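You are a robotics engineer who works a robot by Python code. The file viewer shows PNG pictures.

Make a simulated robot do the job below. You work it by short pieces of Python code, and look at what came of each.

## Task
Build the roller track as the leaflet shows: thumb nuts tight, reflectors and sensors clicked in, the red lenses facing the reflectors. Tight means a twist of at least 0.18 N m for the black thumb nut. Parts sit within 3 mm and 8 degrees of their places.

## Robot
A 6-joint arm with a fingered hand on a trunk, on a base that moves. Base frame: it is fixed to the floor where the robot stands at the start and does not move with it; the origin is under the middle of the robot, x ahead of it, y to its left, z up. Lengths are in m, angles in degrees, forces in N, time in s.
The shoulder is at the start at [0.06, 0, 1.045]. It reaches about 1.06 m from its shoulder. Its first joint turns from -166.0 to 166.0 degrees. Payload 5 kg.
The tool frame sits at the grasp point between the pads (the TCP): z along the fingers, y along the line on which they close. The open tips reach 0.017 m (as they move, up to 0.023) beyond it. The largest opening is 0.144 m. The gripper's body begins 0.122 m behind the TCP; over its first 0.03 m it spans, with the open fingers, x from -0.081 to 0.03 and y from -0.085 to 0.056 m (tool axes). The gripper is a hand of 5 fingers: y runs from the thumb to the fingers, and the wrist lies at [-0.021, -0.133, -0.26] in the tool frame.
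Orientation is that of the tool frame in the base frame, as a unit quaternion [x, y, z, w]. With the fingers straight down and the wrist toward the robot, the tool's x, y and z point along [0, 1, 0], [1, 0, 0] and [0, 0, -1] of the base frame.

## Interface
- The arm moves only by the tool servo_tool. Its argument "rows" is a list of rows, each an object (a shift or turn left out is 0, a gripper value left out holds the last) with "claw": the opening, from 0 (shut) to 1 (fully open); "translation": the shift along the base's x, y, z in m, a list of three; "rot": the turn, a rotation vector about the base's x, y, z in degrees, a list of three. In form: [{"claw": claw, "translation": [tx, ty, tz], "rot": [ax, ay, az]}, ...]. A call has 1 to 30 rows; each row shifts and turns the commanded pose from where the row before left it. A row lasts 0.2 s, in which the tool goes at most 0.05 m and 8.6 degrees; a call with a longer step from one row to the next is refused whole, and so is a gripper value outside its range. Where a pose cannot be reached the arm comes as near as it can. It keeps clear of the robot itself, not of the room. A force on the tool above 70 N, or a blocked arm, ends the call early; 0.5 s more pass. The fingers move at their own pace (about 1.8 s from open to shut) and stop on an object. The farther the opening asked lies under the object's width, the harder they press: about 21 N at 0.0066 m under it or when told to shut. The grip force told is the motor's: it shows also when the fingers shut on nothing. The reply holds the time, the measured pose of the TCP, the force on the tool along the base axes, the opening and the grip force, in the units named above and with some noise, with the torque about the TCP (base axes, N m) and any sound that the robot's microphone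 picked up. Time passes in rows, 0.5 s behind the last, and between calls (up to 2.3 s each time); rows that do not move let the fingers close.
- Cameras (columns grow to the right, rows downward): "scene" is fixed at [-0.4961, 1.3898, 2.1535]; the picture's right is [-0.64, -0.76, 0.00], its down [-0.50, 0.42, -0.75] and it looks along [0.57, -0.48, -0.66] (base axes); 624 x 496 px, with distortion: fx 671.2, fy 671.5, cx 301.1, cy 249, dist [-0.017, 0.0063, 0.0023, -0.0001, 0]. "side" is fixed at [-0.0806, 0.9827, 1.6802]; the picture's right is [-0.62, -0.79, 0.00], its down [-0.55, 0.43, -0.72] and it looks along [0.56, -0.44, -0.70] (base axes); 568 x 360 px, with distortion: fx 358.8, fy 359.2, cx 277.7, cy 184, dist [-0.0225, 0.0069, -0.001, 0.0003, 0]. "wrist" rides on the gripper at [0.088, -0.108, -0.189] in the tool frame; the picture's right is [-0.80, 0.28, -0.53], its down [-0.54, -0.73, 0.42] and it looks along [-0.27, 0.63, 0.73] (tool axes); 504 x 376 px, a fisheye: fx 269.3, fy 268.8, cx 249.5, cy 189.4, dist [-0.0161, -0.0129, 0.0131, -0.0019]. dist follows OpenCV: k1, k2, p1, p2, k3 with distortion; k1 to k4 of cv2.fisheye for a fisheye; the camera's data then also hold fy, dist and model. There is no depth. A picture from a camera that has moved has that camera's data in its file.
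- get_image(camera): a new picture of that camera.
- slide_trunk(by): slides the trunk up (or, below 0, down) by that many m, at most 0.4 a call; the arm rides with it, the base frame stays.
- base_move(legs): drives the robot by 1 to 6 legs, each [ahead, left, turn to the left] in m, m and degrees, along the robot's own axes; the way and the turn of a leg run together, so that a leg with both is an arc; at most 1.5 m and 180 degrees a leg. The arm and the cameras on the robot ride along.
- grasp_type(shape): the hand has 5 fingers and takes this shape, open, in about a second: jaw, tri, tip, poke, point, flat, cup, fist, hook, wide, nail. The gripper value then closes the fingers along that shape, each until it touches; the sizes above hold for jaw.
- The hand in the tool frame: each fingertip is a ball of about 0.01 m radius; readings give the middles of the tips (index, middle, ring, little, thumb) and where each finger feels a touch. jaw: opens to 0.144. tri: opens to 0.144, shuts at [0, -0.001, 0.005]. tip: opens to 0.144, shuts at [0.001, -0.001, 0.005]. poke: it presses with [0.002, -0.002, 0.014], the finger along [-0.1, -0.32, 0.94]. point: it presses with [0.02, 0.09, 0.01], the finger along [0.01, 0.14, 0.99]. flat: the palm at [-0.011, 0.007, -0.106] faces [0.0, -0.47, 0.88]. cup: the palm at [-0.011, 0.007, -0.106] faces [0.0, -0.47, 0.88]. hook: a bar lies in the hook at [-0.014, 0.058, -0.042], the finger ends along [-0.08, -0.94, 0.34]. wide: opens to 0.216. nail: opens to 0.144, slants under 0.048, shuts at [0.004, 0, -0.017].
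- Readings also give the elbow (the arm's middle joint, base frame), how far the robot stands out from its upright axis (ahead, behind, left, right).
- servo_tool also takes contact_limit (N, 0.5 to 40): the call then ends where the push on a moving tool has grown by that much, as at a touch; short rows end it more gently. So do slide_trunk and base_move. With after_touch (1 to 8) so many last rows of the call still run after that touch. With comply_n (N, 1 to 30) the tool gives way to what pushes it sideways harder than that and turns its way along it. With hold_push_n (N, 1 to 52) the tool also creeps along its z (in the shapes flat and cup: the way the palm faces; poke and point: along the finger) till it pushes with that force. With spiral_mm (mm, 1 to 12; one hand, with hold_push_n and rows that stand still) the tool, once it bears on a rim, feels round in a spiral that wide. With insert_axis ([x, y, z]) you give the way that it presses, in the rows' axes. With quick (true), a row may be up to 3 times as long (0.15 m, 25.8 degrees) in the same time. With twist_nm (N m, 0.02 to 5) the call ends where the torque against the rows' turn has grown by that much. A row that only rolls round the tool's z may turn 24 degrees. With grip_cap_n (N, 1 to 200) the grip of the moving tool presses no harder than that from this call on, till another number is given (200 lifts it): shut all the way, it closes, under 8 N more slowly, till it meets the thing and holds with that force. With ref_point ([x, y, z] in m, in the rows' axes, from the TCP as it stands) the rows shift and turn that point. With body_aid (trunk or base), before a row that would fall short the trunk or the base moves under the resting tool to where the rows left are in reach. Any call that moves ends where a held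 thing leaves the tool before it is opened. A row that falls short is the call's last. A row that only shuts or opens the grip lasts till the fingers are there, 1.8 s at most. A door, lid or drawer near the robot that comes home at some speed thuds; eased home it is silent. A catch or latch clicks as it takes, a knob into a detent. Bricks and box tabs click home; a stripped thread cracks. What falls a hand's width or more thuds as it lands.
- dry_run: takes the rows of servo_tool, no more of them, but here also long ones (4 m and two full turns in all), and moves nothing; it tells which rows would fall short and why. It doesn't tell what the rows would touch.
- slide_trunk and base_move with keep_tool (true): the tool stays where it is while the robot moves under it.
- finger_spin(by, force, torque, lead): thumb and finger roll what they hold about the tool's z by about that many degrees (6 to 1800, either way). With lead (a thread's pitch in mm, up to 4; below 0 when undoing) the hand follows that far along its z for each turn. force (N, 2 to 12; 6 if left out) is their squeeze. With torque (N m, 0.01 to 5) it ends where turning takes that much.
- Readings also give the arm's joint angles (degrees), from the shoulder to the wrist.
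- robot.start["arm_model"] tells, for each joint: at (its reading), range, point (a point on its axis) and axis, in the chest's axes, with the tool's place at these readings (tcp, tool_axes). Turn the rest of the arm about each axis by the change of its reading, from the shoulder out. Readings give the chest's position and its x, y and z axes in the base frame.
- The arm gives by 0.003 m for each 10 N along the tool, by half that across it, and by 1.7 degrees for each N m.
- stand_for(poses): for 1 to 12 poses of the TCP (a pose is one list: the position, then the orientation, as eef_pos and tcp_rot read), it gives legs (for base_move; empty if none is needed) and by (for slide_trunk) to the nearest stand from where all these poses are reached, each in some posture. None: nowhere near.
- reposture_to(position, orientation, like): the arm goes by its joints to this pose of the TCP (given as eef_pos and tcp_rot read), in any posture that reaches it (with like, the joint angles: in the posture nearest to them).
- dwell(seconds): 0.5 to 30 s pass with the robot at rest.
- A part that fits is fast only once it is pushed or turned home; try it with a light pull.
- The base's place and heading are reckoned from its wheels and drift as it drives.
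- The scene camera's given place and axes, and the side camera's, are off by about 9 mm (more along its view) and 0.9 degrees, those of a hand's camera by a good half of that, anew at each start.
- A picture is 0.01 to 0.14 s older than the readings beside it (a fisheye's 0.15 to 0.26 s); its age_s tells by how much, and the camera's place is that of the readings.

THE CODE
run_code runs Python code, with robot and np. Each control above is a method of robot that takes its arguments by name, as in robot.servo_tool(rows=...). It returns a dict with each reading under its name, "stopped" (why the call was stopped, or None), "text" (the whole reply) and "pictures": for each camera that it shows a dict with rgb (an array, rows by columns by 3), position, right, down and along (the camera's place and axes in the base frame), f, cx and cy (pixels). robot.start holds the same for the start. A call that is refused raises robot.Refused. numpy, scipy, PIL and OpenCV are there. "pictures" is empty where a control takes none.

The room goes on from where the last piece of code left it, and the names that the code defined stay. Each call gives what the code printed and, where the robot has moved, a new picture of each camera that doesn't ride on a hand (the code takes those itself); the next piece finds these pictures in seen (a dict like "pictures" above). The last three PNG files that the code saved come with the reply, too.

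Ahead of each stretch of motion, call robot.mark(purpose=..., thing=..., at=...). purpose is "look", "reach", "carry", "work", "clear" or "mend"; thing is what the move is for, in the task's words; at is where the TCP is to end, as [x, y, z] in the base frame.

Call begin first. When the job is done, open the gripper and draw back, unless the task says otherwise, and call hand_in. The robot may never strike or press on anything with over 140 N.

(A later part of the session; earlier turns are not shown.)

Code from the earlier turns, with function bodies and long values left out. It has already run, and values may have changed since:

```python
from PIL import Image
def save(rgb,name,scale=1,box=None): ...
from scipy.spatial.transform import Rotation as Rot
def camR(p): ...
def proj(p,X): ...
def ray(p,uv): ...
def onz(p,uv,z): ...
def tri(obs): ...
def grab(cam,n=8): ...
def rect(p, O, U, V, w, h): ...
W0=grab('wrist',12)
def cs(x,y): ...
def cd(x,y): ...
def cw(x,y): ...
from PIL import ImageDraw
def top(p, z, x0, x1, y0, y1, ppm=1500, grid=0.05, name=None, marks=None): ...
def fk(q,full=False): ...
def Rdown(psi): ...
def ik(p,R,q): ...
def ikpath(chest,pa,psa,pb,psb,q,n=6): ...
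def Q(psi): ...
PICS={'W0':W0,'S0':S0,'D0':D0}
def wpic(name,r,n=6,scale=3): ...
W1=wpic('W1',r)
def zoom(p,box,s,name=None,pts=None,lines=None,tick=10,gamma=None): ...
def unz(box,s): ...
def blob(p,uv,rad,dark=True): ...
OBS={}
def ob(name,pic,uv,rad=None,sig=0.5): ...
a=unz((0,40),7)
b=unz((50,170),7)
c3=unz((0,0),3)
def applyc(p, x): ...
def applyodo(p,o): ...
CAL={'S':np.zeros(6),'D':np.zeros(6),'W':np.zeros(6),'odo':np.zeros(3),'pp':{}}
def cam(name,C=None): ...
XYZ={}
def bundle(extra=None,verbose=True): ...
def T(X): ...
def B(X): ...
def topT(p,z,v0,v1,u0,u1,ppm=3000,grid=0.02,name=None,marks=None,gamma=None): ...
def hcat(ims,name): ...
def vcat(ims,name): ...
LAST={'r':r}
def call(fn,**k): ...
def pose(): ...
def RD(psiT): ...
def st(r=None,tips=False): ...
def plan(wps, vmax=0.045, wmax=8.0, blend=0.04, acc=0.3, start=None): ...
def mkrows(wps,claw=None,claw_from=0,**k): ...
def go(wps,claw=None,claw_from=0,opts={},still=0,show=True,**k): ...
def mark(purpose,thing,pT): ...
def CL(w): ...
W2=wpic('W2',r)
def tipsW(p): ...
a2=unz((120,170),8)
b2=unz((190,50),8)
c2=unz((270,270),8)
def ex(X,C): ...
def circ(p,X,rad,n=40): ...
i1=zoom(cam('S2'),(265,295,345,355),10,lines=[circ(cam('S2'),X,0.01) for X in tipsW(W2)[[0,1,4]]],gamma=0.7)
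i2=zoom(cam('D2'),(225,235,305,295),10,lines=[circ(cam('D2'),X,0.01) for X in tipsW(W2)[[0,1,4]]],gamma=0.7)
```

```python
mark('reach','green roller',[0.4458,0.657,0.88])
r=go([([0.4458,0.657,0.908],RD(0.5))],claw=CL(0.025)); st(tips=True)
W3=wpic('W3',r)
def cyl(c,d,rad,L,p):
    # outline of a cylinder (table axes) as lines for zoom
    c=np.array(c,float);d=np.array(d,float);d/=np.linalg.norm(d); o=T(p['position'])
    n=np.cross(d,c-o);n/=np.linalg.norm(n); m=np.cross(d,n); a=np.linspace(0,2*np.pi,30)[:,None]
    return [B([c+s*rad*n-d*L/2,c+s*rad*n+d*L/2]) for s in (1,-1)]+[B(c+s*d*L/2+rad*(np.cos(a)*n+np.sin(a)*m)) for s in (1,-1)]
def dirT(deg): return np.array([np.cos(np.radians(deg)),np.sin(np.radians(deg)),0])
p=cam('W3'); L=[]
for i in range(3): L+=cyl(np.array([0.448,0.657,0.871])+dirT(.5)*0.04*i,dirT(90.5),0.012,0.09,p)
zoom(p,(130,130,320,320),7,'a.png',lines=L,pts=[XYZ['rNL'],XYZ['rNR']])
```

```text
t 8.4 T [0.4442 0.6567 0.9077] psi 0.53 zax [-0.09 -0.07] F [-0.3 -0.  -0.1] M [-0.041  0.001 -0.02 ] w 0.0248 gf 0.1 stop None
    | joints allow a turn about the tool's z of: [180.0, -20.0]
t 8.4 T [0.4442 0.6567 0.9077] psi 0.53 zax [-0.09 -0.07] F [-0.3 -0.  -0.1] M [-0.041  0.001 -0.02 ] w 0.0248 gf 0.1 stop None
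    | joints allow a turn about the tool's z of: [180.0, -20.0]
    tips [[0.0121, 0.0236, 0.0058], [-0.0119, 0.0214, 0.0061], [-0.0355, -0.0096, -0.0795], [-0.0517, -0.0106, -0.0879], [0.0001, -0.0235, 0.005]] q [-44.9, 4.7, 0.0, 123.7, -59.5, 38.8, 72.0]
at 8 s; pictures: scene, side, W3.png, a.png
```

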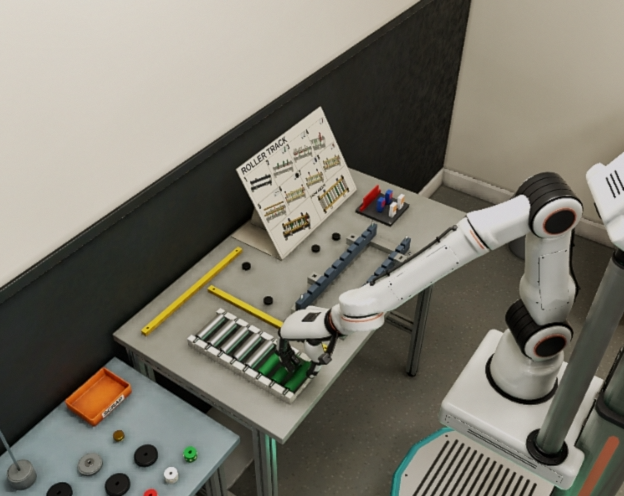

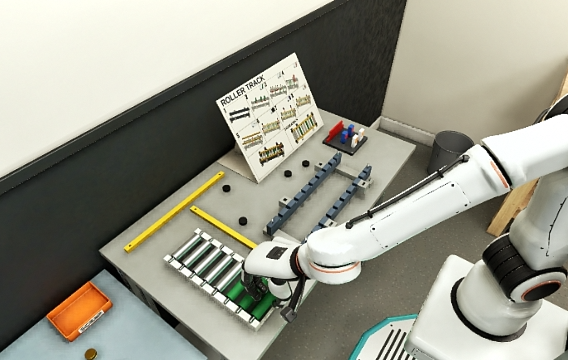

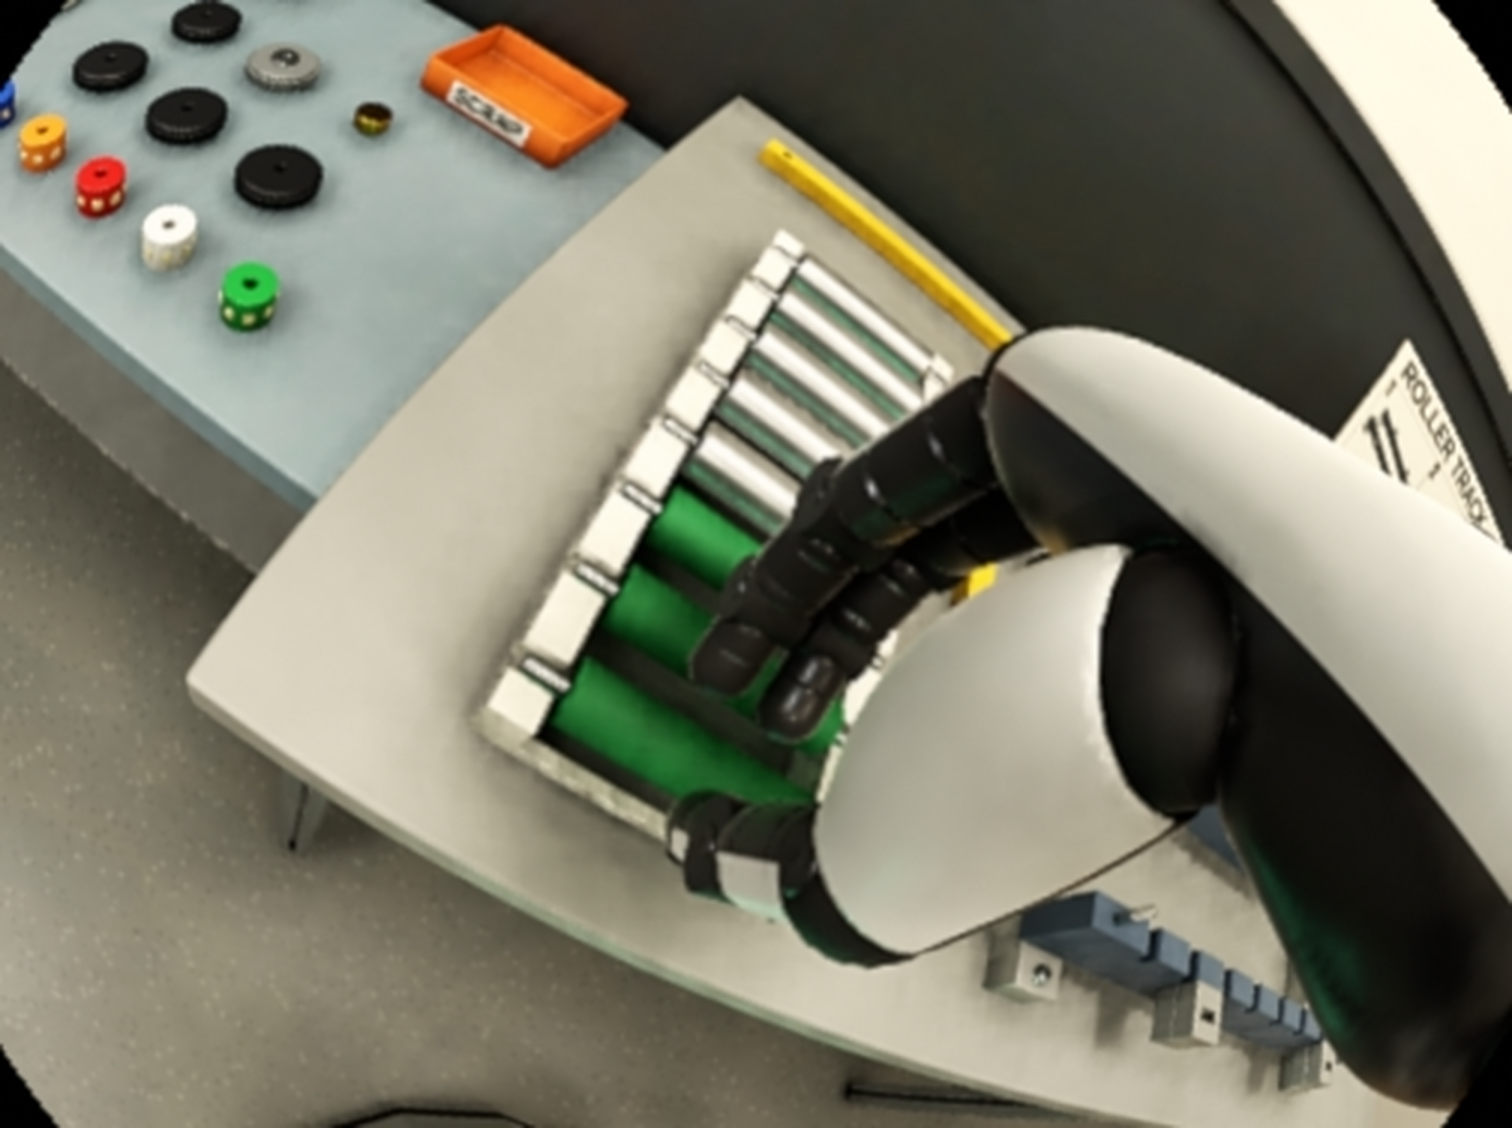

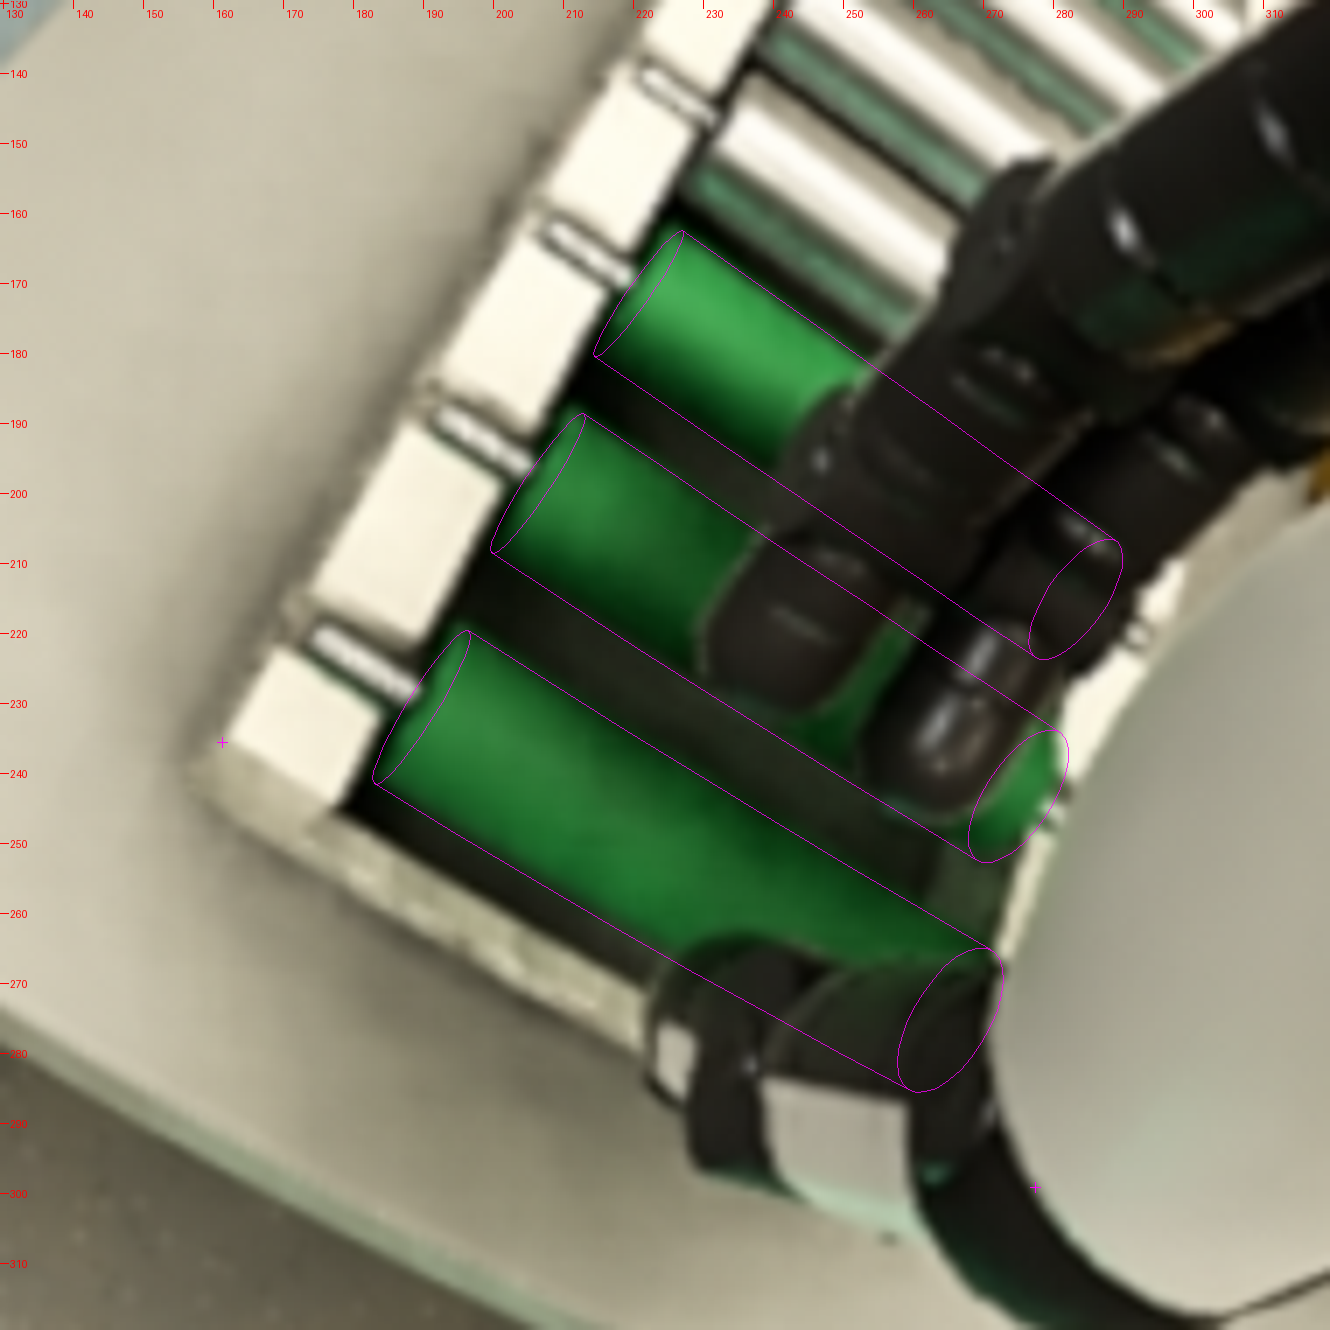

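```python
r=go([([0.4455,0.657,0.895],None),([0.4455,0.657,0.877],None)],vmax=0.005,acc=1,opts=dict(contact_limit=4)); st(tips=True)
W4=wpic('W4',r)
p=cam('W4'); L=[]
for i in range(3): L+=cyl(np.array([0.448,0.657,0.871])+dirT(.5)*0.04*i,dirT(90.5),0.012,0.09,p)
zoom(p,(150,120,340,310),7,'W4.png',lines=L,pts=[XYZ['rNL'],XYZ['rNR']],gamma=0.7)
```

```text
t 10.6 T [0.4462 0.6569 0.8814] psi 0.53 zax [-0.09 -0.07] F [ 1.8 -0.3  0.2] M [ 0.007 -0.012  0.04 ] w 0.0251 gf 0.1 stop stopped in row 7: the force on the tool changed by as much as was asked; the commanded pose now lies on the row's line, as far along as the tool got
    | touch: [[0.0123, 0.0169, 0.0119], [-0.0126, 0.017, 0.012], -, -, -]
    | joints allow a turn about the tool's z of: [180.0, -20.0]
    | stopped in row 7: the force on the tool changed by as much as was asked; the commanded pose now lies on the row's line, as far along as the tool got
t 10.6 T [0.4462 0.6569 0.8814] psi 0.53 zax [-0.09 -0.07] F [ 1.8 -0.3  0.2] M [ 0.007 -0.012  0.04 ] w 0.0251 gf 0.1 stop stopped in row 7: the force on the tool changed by as much as was asked; the commanded pose now lies on the row's line, as far along as the tool got
    | touch: [[0.0123, 0.0169, 0.0119], [-0.0126, 0.017, 0.012], -, -, -]
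    | joints allow a turn about the tool's z of: [180.0, -20.0]
    | stopped in row 7: the force on the tool changed by as much as was asked; the commanded pose now lies on the row's line, as far along as the tool got
    tips [[0.0129, 0.0227, 0.0061], [-0.0122, 0.0226, 0.0061], [-0.0355, -0.0096, -0.0795], [-0.0517, -0.0106, -0.0879], [0.0001, -0.0235, 0.005]] q [-44.7, 7.7, 0.0, 124.7, -63.8, 35.7, 78.7]
at 11 s; pictures: scene, side, W4.png
```

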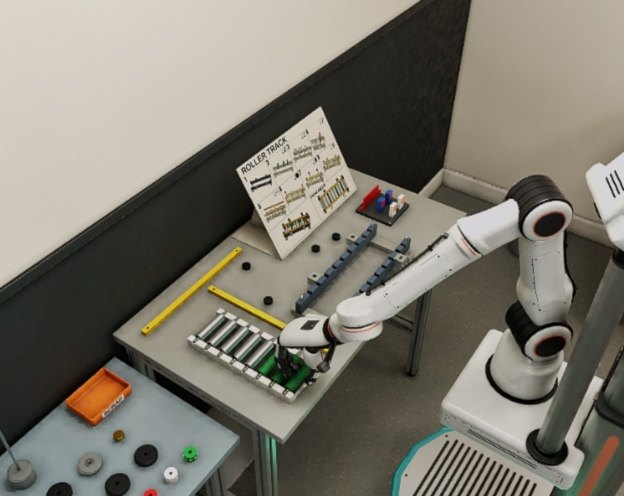

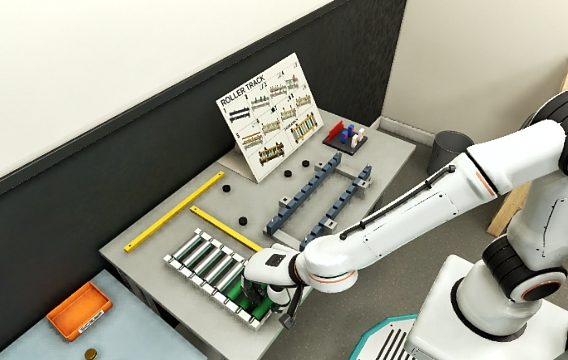

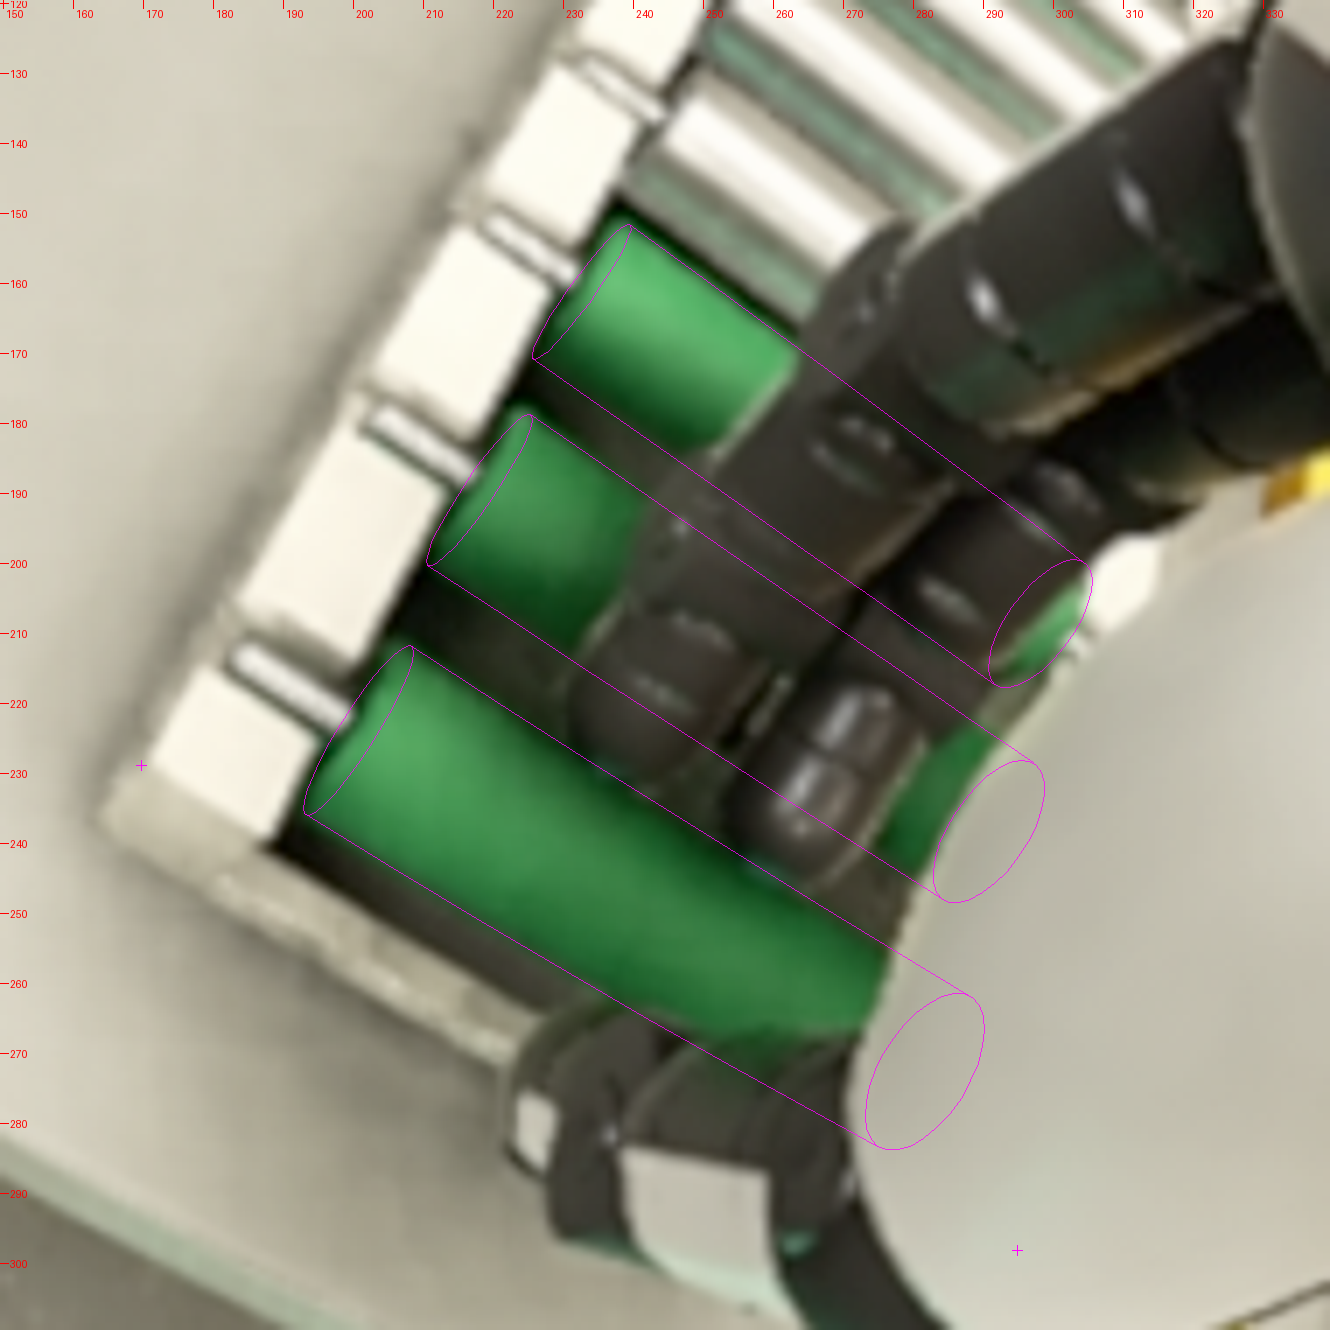

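```python
r=call('servo_tool',rows=[{'claw':0.0}],grip_cap_n=14); st(tips=True)
W5=wpic('W5',r)
p=cam('W5'); L=[]
for i in range(3): L+=cyl(np.array([0.448,0.657,0.871])+dirT(.5)*0.04*i,dirT(90.5),0.012,0.09,p)
zoom(p,(150,120,340,310),7,'W5.png',lines=L,pts=[XYZ['rNL'],XYZ['rNR']],gamma=0.7)
```

```text
t 12.3 T [0.446  0.6568 0.8815] psi 0.53 zax [-0.09 -0.07] F [ 2.8 -0.3  1.8] M [ 0.002 -0.032  0.01 ] w 0.0145 gf 5.2 stop None
    | mean force: [1.51, 0.43, 1.18]
    | touch: [[0.0126, 0.0172, 0.0109], [-0.0129, 0.0158, 0.0107], -, -, [-0.0001, -0.0016, 0.0089]]
    | joints allow a turn about the tool's z of: [180.0, -20.0]
    tips [[0.0126, 0.0229, 0.0046], [-0.0132, 0.0232, 0.0055], [-0.0347, -0.0098, -0.0837], [-0.0514, -0.0106, -0.0918], [-0.0004, -0.0087, 0.0039]] q [-44.7, 7.7, 0.0, 124.6, -63.7, 35.8, 78.6]
at 12 s; pictures: scene, side, W5.png
```

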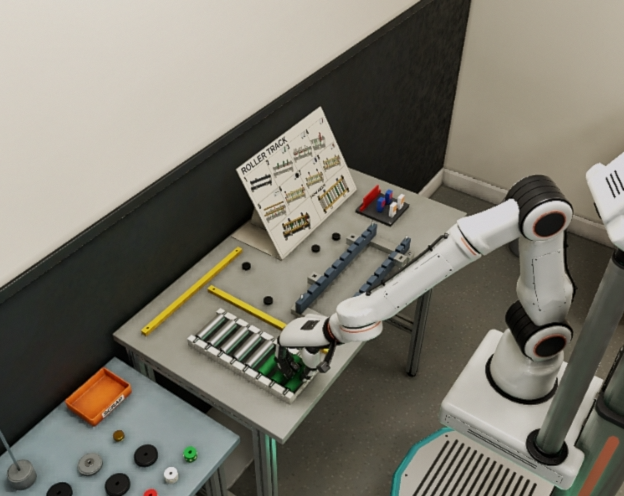

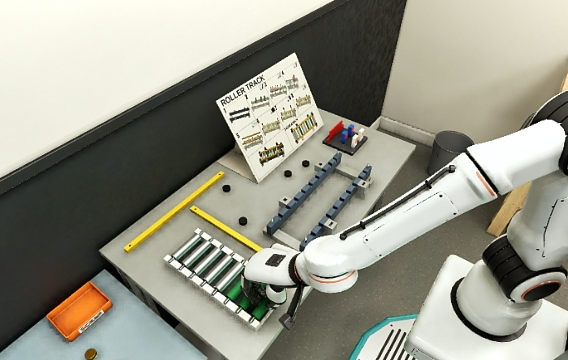

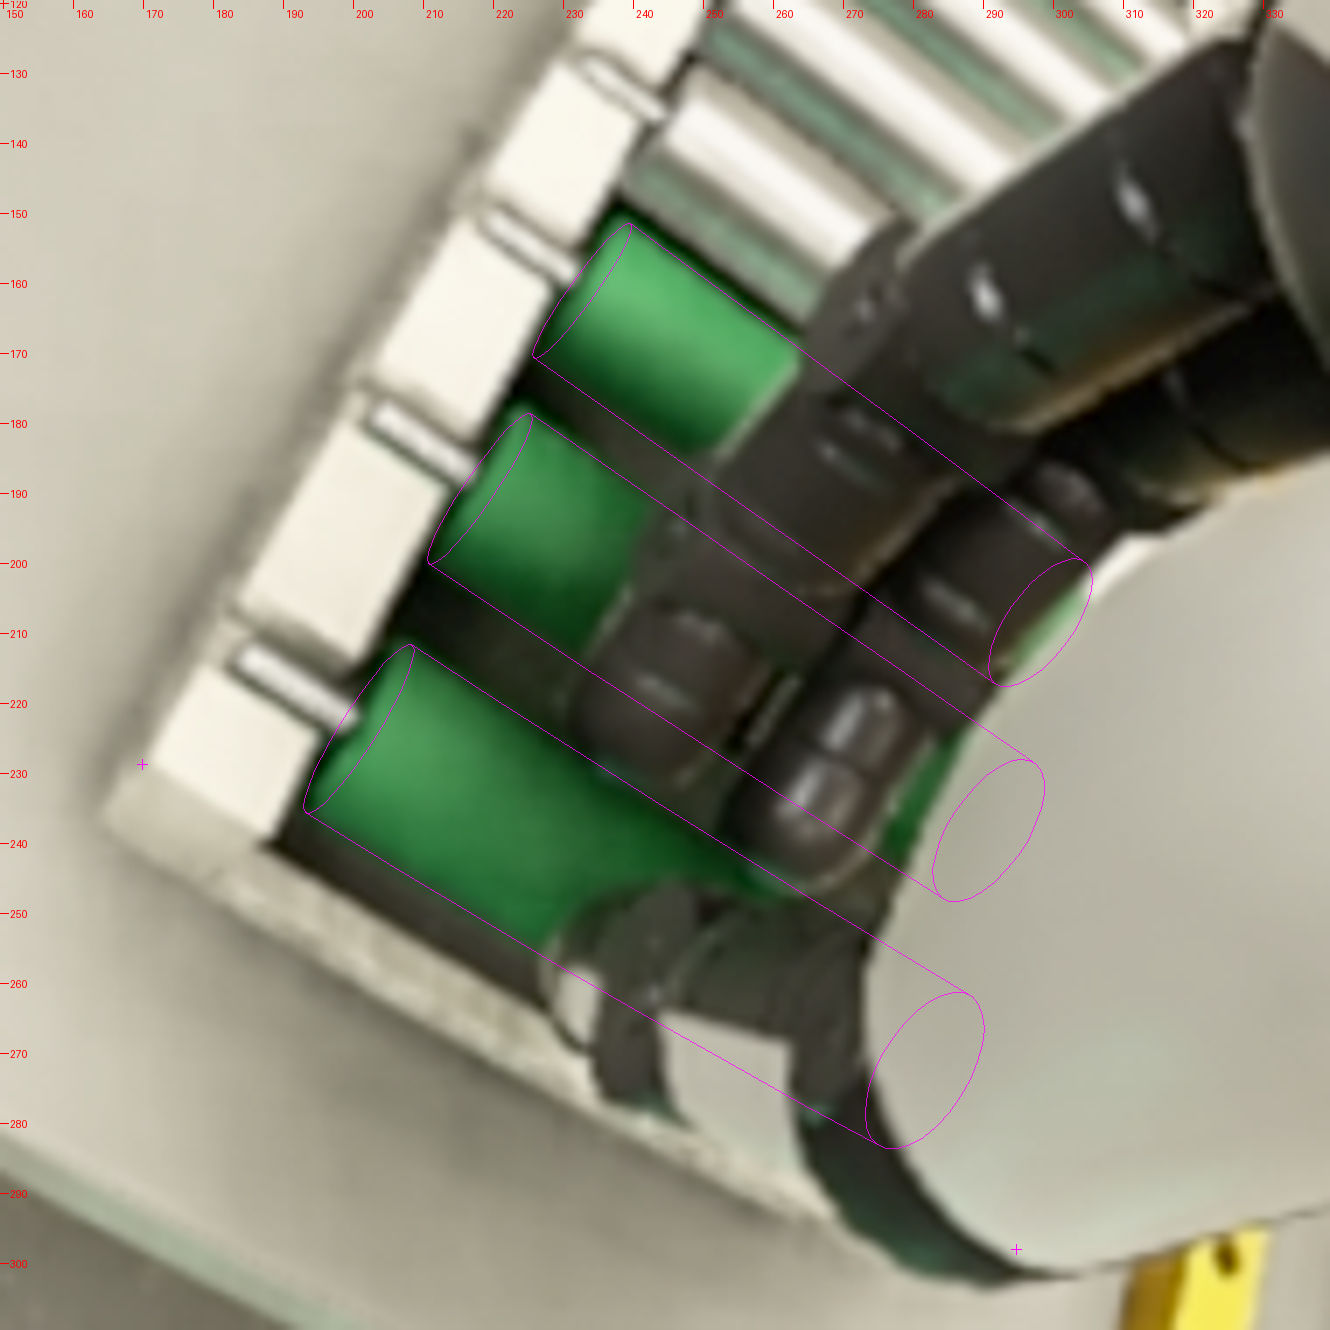

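```python
a3=unz((130,130),7); a4=unz((150,120),7)
ob('rNL','W3',a3(222,742));ob('rNL','W4',a4(142,764))
ob('rFL','W3',c3(782,229),sig=.7);ob('rFR','W3',c3(935,352),sig=.8);ob('tabFL','W3',c3(739,94),sig=.8);ob('tabNL','W3',c3(186,682),sig=.8);ob('lTL','W3',c3(1407,338),sig=.8)
ob('A1','W3',c3(787,155),1.8);ob('sl1','W3',c3(1208,1016),3);ob('stNL','W3',c3(1157,908),sig=.8)
TIPOBS=[('W1',0,(262.3,176.0)),('W1',1,(280.4,189.8)),('W1',2,(300.5,198.6)),('W2',0,(241.6,220.2)),('W2',1,(262.8,234.5))]
def ex0(X,C):
    out=[]
    for grp in (['A1','A2','B1','B2'],['nut1','nut2','nut3','nut4'],['stNL','stFL','stNR','stFR'],['sq1','sq2','sl1','sl2'],['tabR','tabFL','tabNL'],['rNL','rNR','rFL','rFR']):
        z=np.array([X[k][2] for k in grp]); out+=list(z-z.mean())
    L=[np.linalg.norm(X[a]-X[b]) for a,b in (('A1','A2'),('B1','B2'),('stNL','stNR'),('stFL','stFR'))]
    out+=list(np.array(L)-np.mean(L))
    out=list(np.array(out)/0.0003)
    for n,i,uv in TIPOBS: out+=list((proj(applyc(PICS[n],C['W']),tipsW(PICS[n])[i])[0]-uv)/0.8)
    return out
def ex(X,C):
    q=T(X['rNL'])
    return np.array(ex0(X,C)+[(q[0]+0.0215-0.4526)/0.001,(q[2]-0.0038-0.864)/0.001])
bundle(ex)
print(np.linalg.norm(XYZ['A1']-XYZ['A2']))
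for n,i,uv in TIPOBS: print(proj(applyc(PICS[n],CAL['W']),tipsW(PICS[n])[i])[0]-uv)
```

```text
S [  3.4 -11.8 -23.2] [0.49 0.06 0.34]
D [  1.   -0.7 -10.1] [ 0.19  0.17 -0.12]
W [-0.6  1.7 11.1] [-0.34  0.13  0.51]
W sd [0.5 0.6 1.4] [0.11 0.09 0.08] odo [-0.0025 -0.0014  0.0028] cost 62.33787468217541
A1 [0.6477 0.9487 0.856 ] T [0.8712 0.7487 0.856 ] sd [1.5 1.  1.1] {}
A2 [0.7436 0.5928 0.8561] T [0.8717 0.3801 0.8561] sd [1.6 1.  1.2] {}
B1 [0.6553 0.7352 0.8561] T [0.8232 0.5405 0.8561] sd [1.3 1.  1.2] {}
B2 [0.3005 0.6355 0.8562] T [0.4547 0.5361 0.8562] sd [1.  0.7 1.1] {}
nut4 [0.6779 0.6079 0.8501] T [0.8121 0.4117 0.8501] sd [1.5 0.9 1.2] {}
nut3 [0.5281 0.6436 0.8501] T [0.6767 0.485  0.8501] sd [1.2 0.8 1.2] {}
nut2 [0.6075 0.4038 0.8501] T [0.6913 0.2328 0.8501] sd [1.5 0.9 1.2] {}
nut1 [0.6088 0.3212 0.8501] T [0.6712 0.1527 0.8501] sd [1.5 1.  1.2] {}
sq1 [0.4816 0.5184 0.9029] T [0.5994 0.3761 0.9029] sd [1.2 0.7 1.2] {}
sq2 [0.5338 0.3257 0.9029] T [0.5999 0.1764 0.9029] sd [1.4 0.9 1.2] {}
lTR [0.892  0.1436 1.1089] T [ 0.8988 -0.0922  1.1089] sd [3.5 2.2 2.5] {}
lBR [0.7484 0.1041 0.8467] T [ 0.7498 -0.0931  0.8467] sd [3.2 2.2 3.6] {'D0': (-0.7, -0.4), 'W0': (-0.3, 0.8)}
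lTL [0.7829 0.5493 1.1082] T [0.8984 0.328  1.1082] sd [2.9 1.5 2. ] {'W3': (0.0, 0.8)}
lBL [0.636  0.5086 0.8482] T [0.7459 0.3266 0.8482] sd [3.5 1.9 4.2] {}
tabR [ 0.4367 -0.0844  0.8411] T [ 0.4    -0.1946  0.8411] sd [2.5 2.  2. ] {}
tabFL [0.7    1.0263 0.8411] T [0.9417 0.8102 0.8411] sd [2.7 1.6 1.9] {'S0': (-0.6, -0.6), 'D0': (-0.5, -0.4), 'W1': (-0.5, 0.5), 'W2': (-0.3, 0.8), 'W3': (-0.3, 0.6)}
stNL [0.3253 0.5738 0.9205] T [0.4627 0.4701 0.9205] sd [1.2 0.8 1.3] {'W1': (-0.6, -0.2), 'S0': (0.0, -1.1), 'W2': (0.2, -0.9), 'W3': (-2.0, 1.3)}
stFL [0.4331 0.6036 0.9205] T [0.5746 0.4709 0.9205] sd [1.3 0.9 1.3] {}
stFR [0.532  0.2486 0.9205] T [0.5782 0.1025 0.9205] sd [1.7 1.1 1.3] {'S0': (0.0, -0.8), 'D0': (-0.6, -1.3)}
stNR [0.4228 0.2185 0.9205] T [0.465  0.1017 0.9205] sd [1.7 1.1 1.3] {'S0': (0.1, -1.2), 'D0': (0.7, -0.4)}
sl1 [0.3289 0.4756 0.9028] T [0.4407 0.3743 0.9028] sd [1.2 0.9 1.2] {'W1': (0.6, 0.1)}
sl2 [0.3823 0.2827 0.9029] T [0.4424 0.1741 0.9029] sd [1.5 1.2 1.2] {}
tabNL [0.1704 0.8765 0.841 ] T [0.3914 0.8026 0.841 ] sd [1.2 1.  2. ] {'S0': (0.8, -0.9)}
rNL [0.2301 0.807  0.8679] T [0.4312 0.7199 0.8679] sd [0.8 0.6 0.8] {'D0': (0.4, 0.5)}
rNR [0.2669 0.6812 0.8679] T [0.4341 0.5889 0.8679] sd [1.1 0.8 0.9] {}
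rFL [0.5417 0.8939 0.868 ] T [0.7546 0.7232 0.868 ] sd [1.4 1.  0.9] {}
rFR [0.5753 0.7706 0.8679] T [0.7552 0.5954 0.8679] sd [1.7 1.5 0.9] {'S0': (-1.5, 0.3), 'D0': (-0.7, 0.6), 'W3': (4.6, 4.5)}
0.3685890738913157
[-0.3247 -0.0648]
[-0.0156  0.4614]
[-0.3155  0.0689]
[ 0.3922 -0.5004]
[0.2403 0.1233]
at 12 s; pictures: none, as the robot has not moved
```

```python
del OBS['rFR']['W3']; del OBS['stNL']['W3']; bundle(ex,verbose=False)
mark('mend','green roller',[0.4505,0.6544,0.871])
r=go([([0.4503,0.6544,0.881],None),([0.4503,0.6544,0.8705],None)],claw=CL(0.0255),vmax=0.003,acc=1,blend=0.001,opts=dict(contact_limit=6)); print(r['fingertips'])
```

```text
S [  2.9 -10.9 -21.8] [0.48 0.04 0.36]
D [ 0.8 -0.1 -9.2] [ 0.17  0.15 -0.1 ]
W [-0.5  1.6 11.5] [-0.3   0.16  0.54]
W sd [0.5 0.6 1.4] [0.11 0.09 0.08] odo [-0.0022 -0.0017  0.003 ] cost 38.4149207103938
t 13.7 T [0.45   0.6531 0.8812] psi 0.60 zax [ 0.14 -0.18] F [-2.5 -0.5  4. ] M [-0.045 -0.091 -0.07 ] w 0.0248 gf 0.1 stop stopped in row 5: the force on the tool changed by as much as was asked; the commanded pose now lies on the row's line, as far along as the tool got
    | touch: [-, [-0.0125, 0.0385, 0.0094], -, -, -]
    | joints allow a turn about the tool's z of: [180.0, -20.0]
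    | stopped in row 5: the force on the tool changed by as much as was asked; the commanded pose now lies on the row's line, as far along as the tool got
[[0.0125, 0.0261, 0.0053], [-0.0132, 0.0268, 0.0055], [-0.0347, -0.0098, -0.0837], [-0.053, -0.0104, -0.0922], [0.0002, -0.0149, 0.0041]]
at 14 s; pictures: scene, side
```

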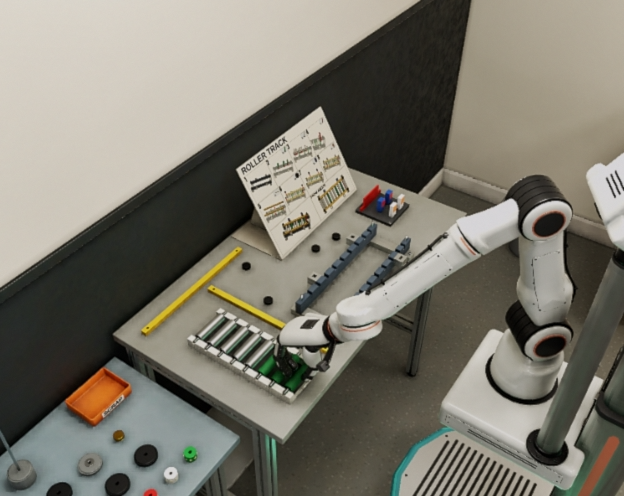

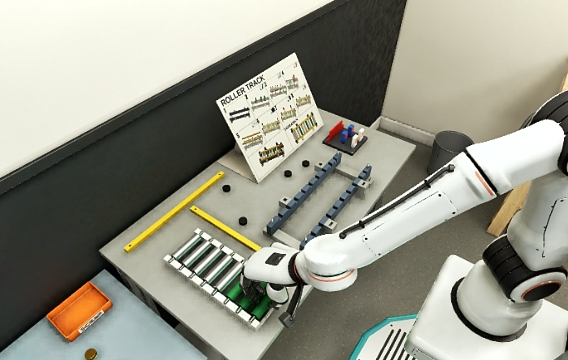

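```python
def toolplane(p,pic,x,y0,y1,z0,z1,ppm=5000,gamma=0.5):
    R=Rot.from_quat(pic['quat']); O=pic['tcp']+R.apply([x,y0,z0])
    w=int((y1-y0)*ppm);h=int((z1-z0)*ppm)
    a=rect(p,O,R.apply([0,y1-y0,0]),R.apply([0,0,z1-z0]),w,h); a=(255*(a/255.)**gamma).astype(np.uint8)
    im=Image.fromarray(a); d=ImageDraw.Draw(im,'RGBA')
    for y in np.arange(np.ceil(y0/.01)*.01,y1,.01): d.line([((y-y0)*ppm,0),((y-y0)*ppm,h)],fill=(0,255,255,50)); d.text(((y-y0)*ppm,2),'%.2f'%y,fill='red')
    for z in np.arange(np.ceil(z0/.01)*.01,z1,.01): d.line([(0,(z-z0)*ppm),(w,(z-z0)*ppm)],fill=(0,255,255,50)); d.text((2,(z-z0)*ppm),'%.2f'%z,fill='red')
    for t in pic['tips']:
        c=((t[1]-y0)*ppm,(t[2]-z0)*ppm); d.ellipse([c[0]-.009*ppm,c[1]-.009*ppm,c[0]+.009*ppm,c[1]+.009*ppm],outline='magenta')
    return im
hcat([toolplane(cam('W2'),W2,0.012,-0.07,0.09,-0.10,0.03),toolplane(cam('W2'),W2,0.0,-0.07,0.09,-0.10,0.03)],'a.png')
hcat([toolplane(cam('S2'),W2,0.012,-0.07,0.09,-0.10,0.03),toolplane(cam('S2'),W2,0.0,-0.07,0.09,-0.10,0.03)],'b.png')
W0['tcp']=np.array(robot.start['eef_pos']);W0['quat']=np.array(robot.start['tcp_rot']);W0['tips']=np.array(robot.start['fingertips'])
pS=applyodo(cam('S0'),-CAL['odo']);pD=applyodo(cam('D0'),-CAL['odo'])
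hcat([toolplane(pS,W0,0.005,-0.11,0.11,-0.15,0.03,3600),toolplane(pD,W0,0.005,-0.11,0.11,-0.15,0.03,3600)],'c.png')
```

```text
at 14 s; pictures: a.png, b.png, c.png
```

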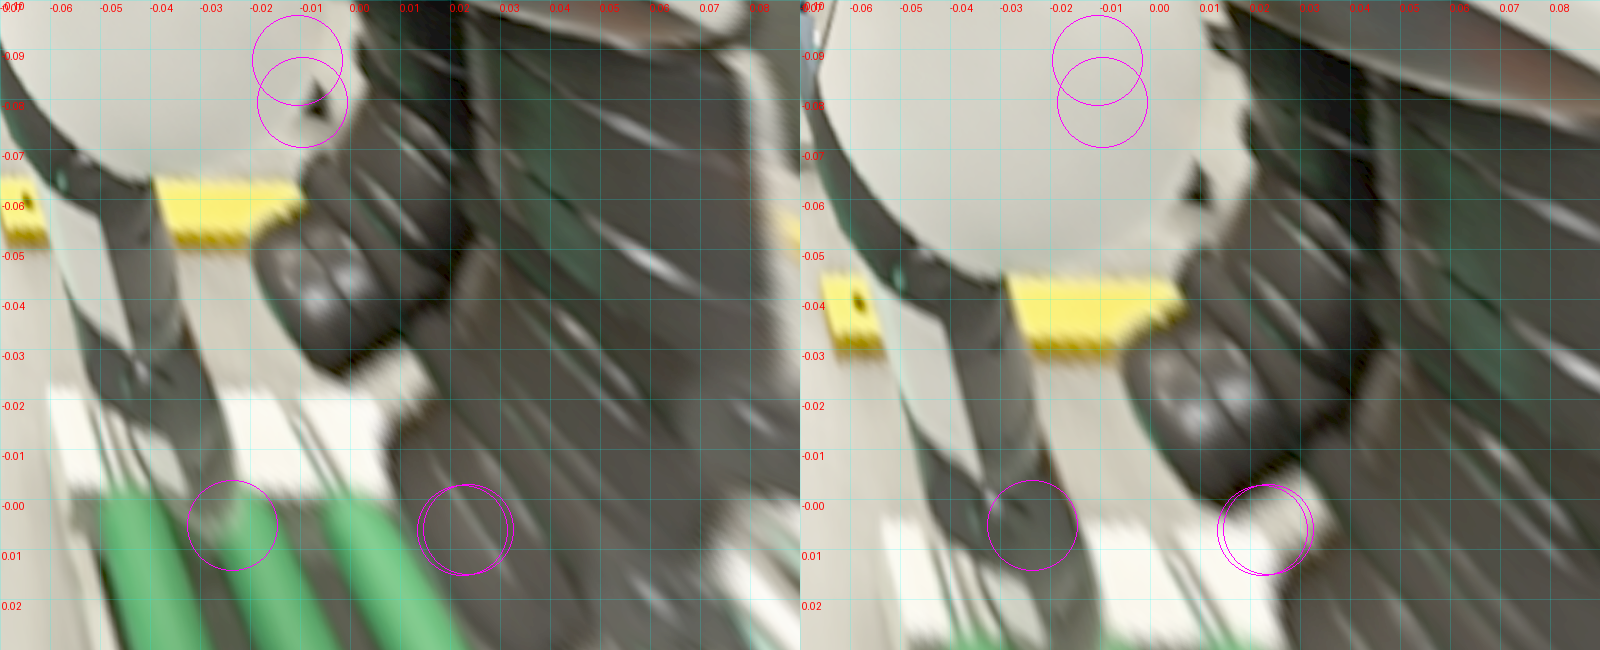

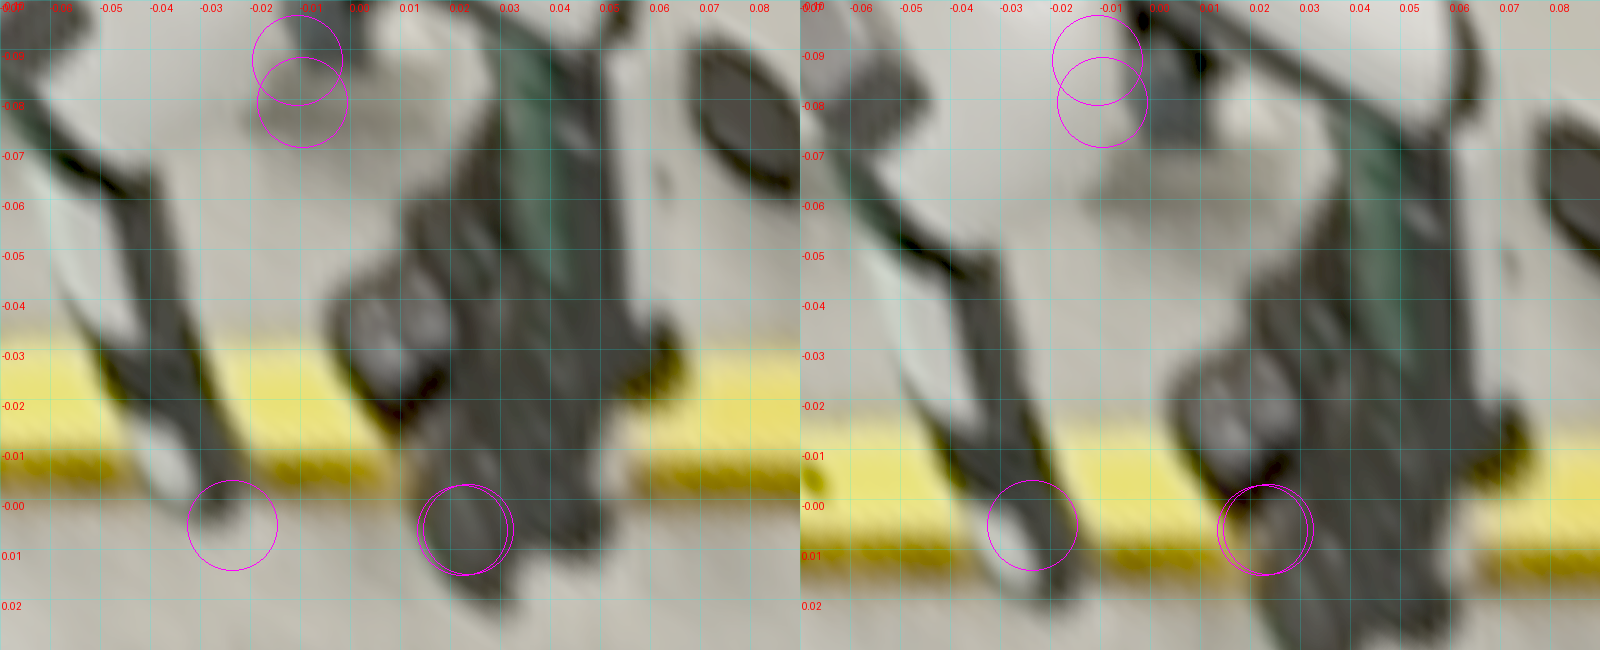

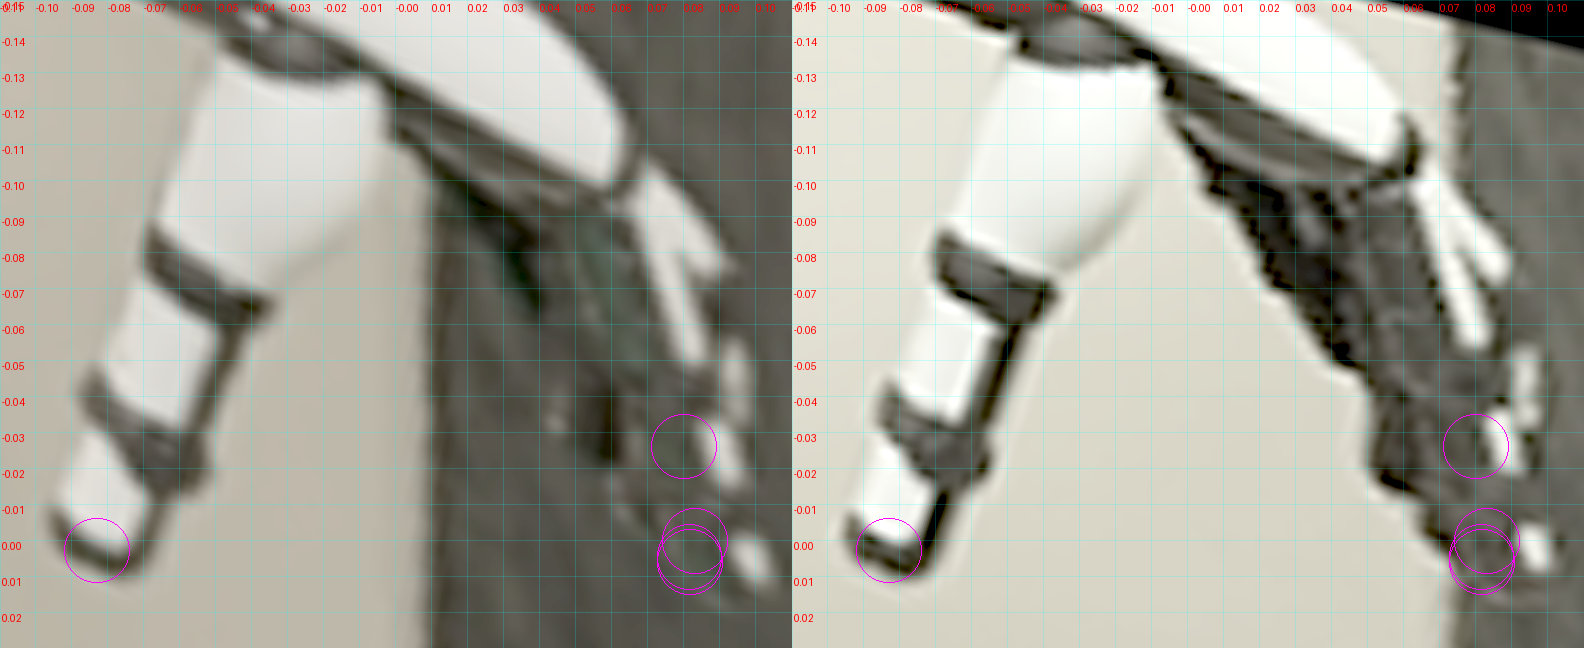

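```python
p=cam('W2'); R=Rot.from_quat(W2['quat']); L=[]
for i,sg in ((0,1),(1,1),(4,-1)):
    c=tipsW(W2)[i]
    for be in (0,20,40,60,80):
        d=R.apply([0,sg*np.sin(np.radians(be)),-np.cos(np.radians(be))]); L.append([c,c+0.025*d])
zoom(p,(205,160,325,320),9,'a.png',lines=L,gamma=0.5)
```

```text
at 14 s; pictures: a.png
```

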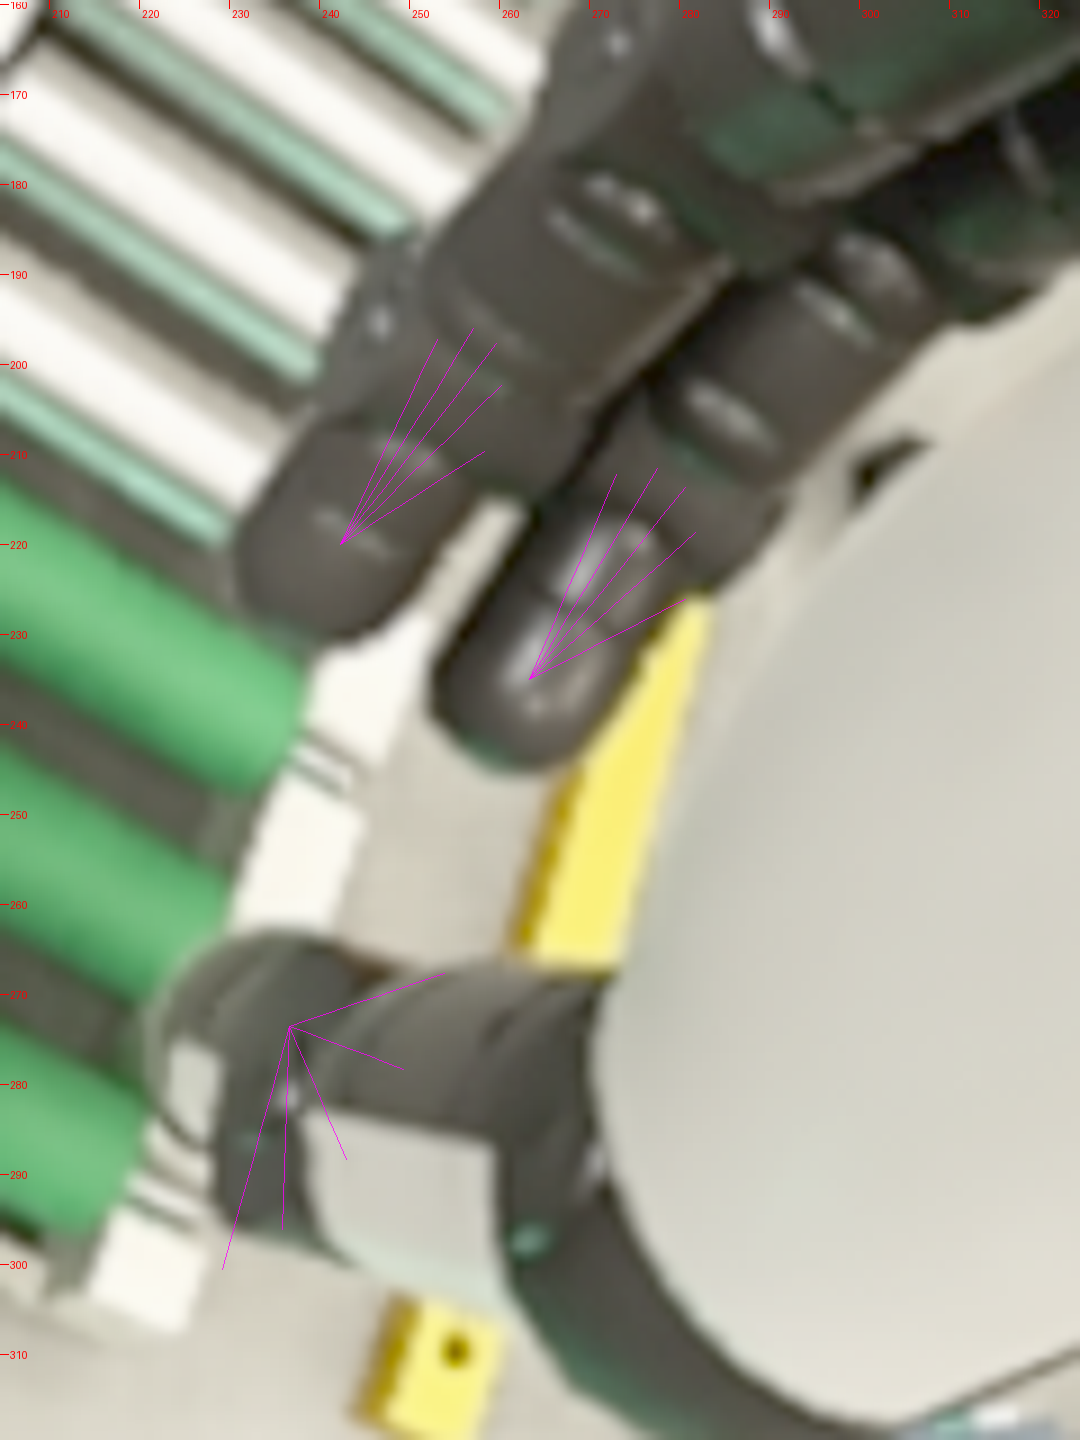

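```python
def RDt(psi,tau): return RD(psi)*Rot.from_euler('x',-tau,degrees=True)
def tcp_for(ptT,R,ptool): return np.array(ptT,float)-T(R.apply(ptool))
def tipsT(r=None):
    r=r or LAST['r']; return T(np.array(r['eef_pos'])+Rot.from_quat(r['tcp_rot']).apply(r['fingertips']))
R15=RDt(0.5,15)
t1=tcp_for([0.4735,0.6544,0.879],R15,[0,0.029,0.0058])
print(robot.dry_run(rows=mkrows([(t1,R15)],claw=CL(0.031)))['text'])
r=go([(t1,R15)],claw=CL(0.031),wmax=4,acc=0.5); print(r['fingertips']); print(tipsT())
```

```text
every row is in reach
fingertips at the last pose, as now bent (base frame): [[0.282, 0.767, 0.878], [0.29, 0.743, 0.878], [0.239, 0.706, 0.954], [0.241, 0.688, 0.962], [0.247, 0.745, 0.868]]
t 15.7 T [0.4445 0.655  0.8763] psi 0.05 zax [14.7   0.26] F [-0.7  0.1  0.4] M [-0.022 -0.004  0.06 ] w 0.0359 gf 0.1 stop None
    | touch: [-, [-0.0122, 0.0393, 0.0159], -, -, -]
    | joints allow a turn about the tool's z of: [160.0, -30.0]
[[0.0125, 0.0261, 0.0053], [-0.0119, 0.0352, 0.0065], [-0.035, -0.0105, -0.0792], [-0.0505, -0.0109, -0.0884], [0.0003, -0.0276, 0.0036]]
[[0.471  0.6675 0.8779]
 [0.4802 0.6431 0.879 ]
 [0.4141 0.6196 0.95  ]
 [0.4113 0.6041 0.9587]
 [0.4187 0.6553 0.8657]]
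at 16 s; pictures: scene, side
```

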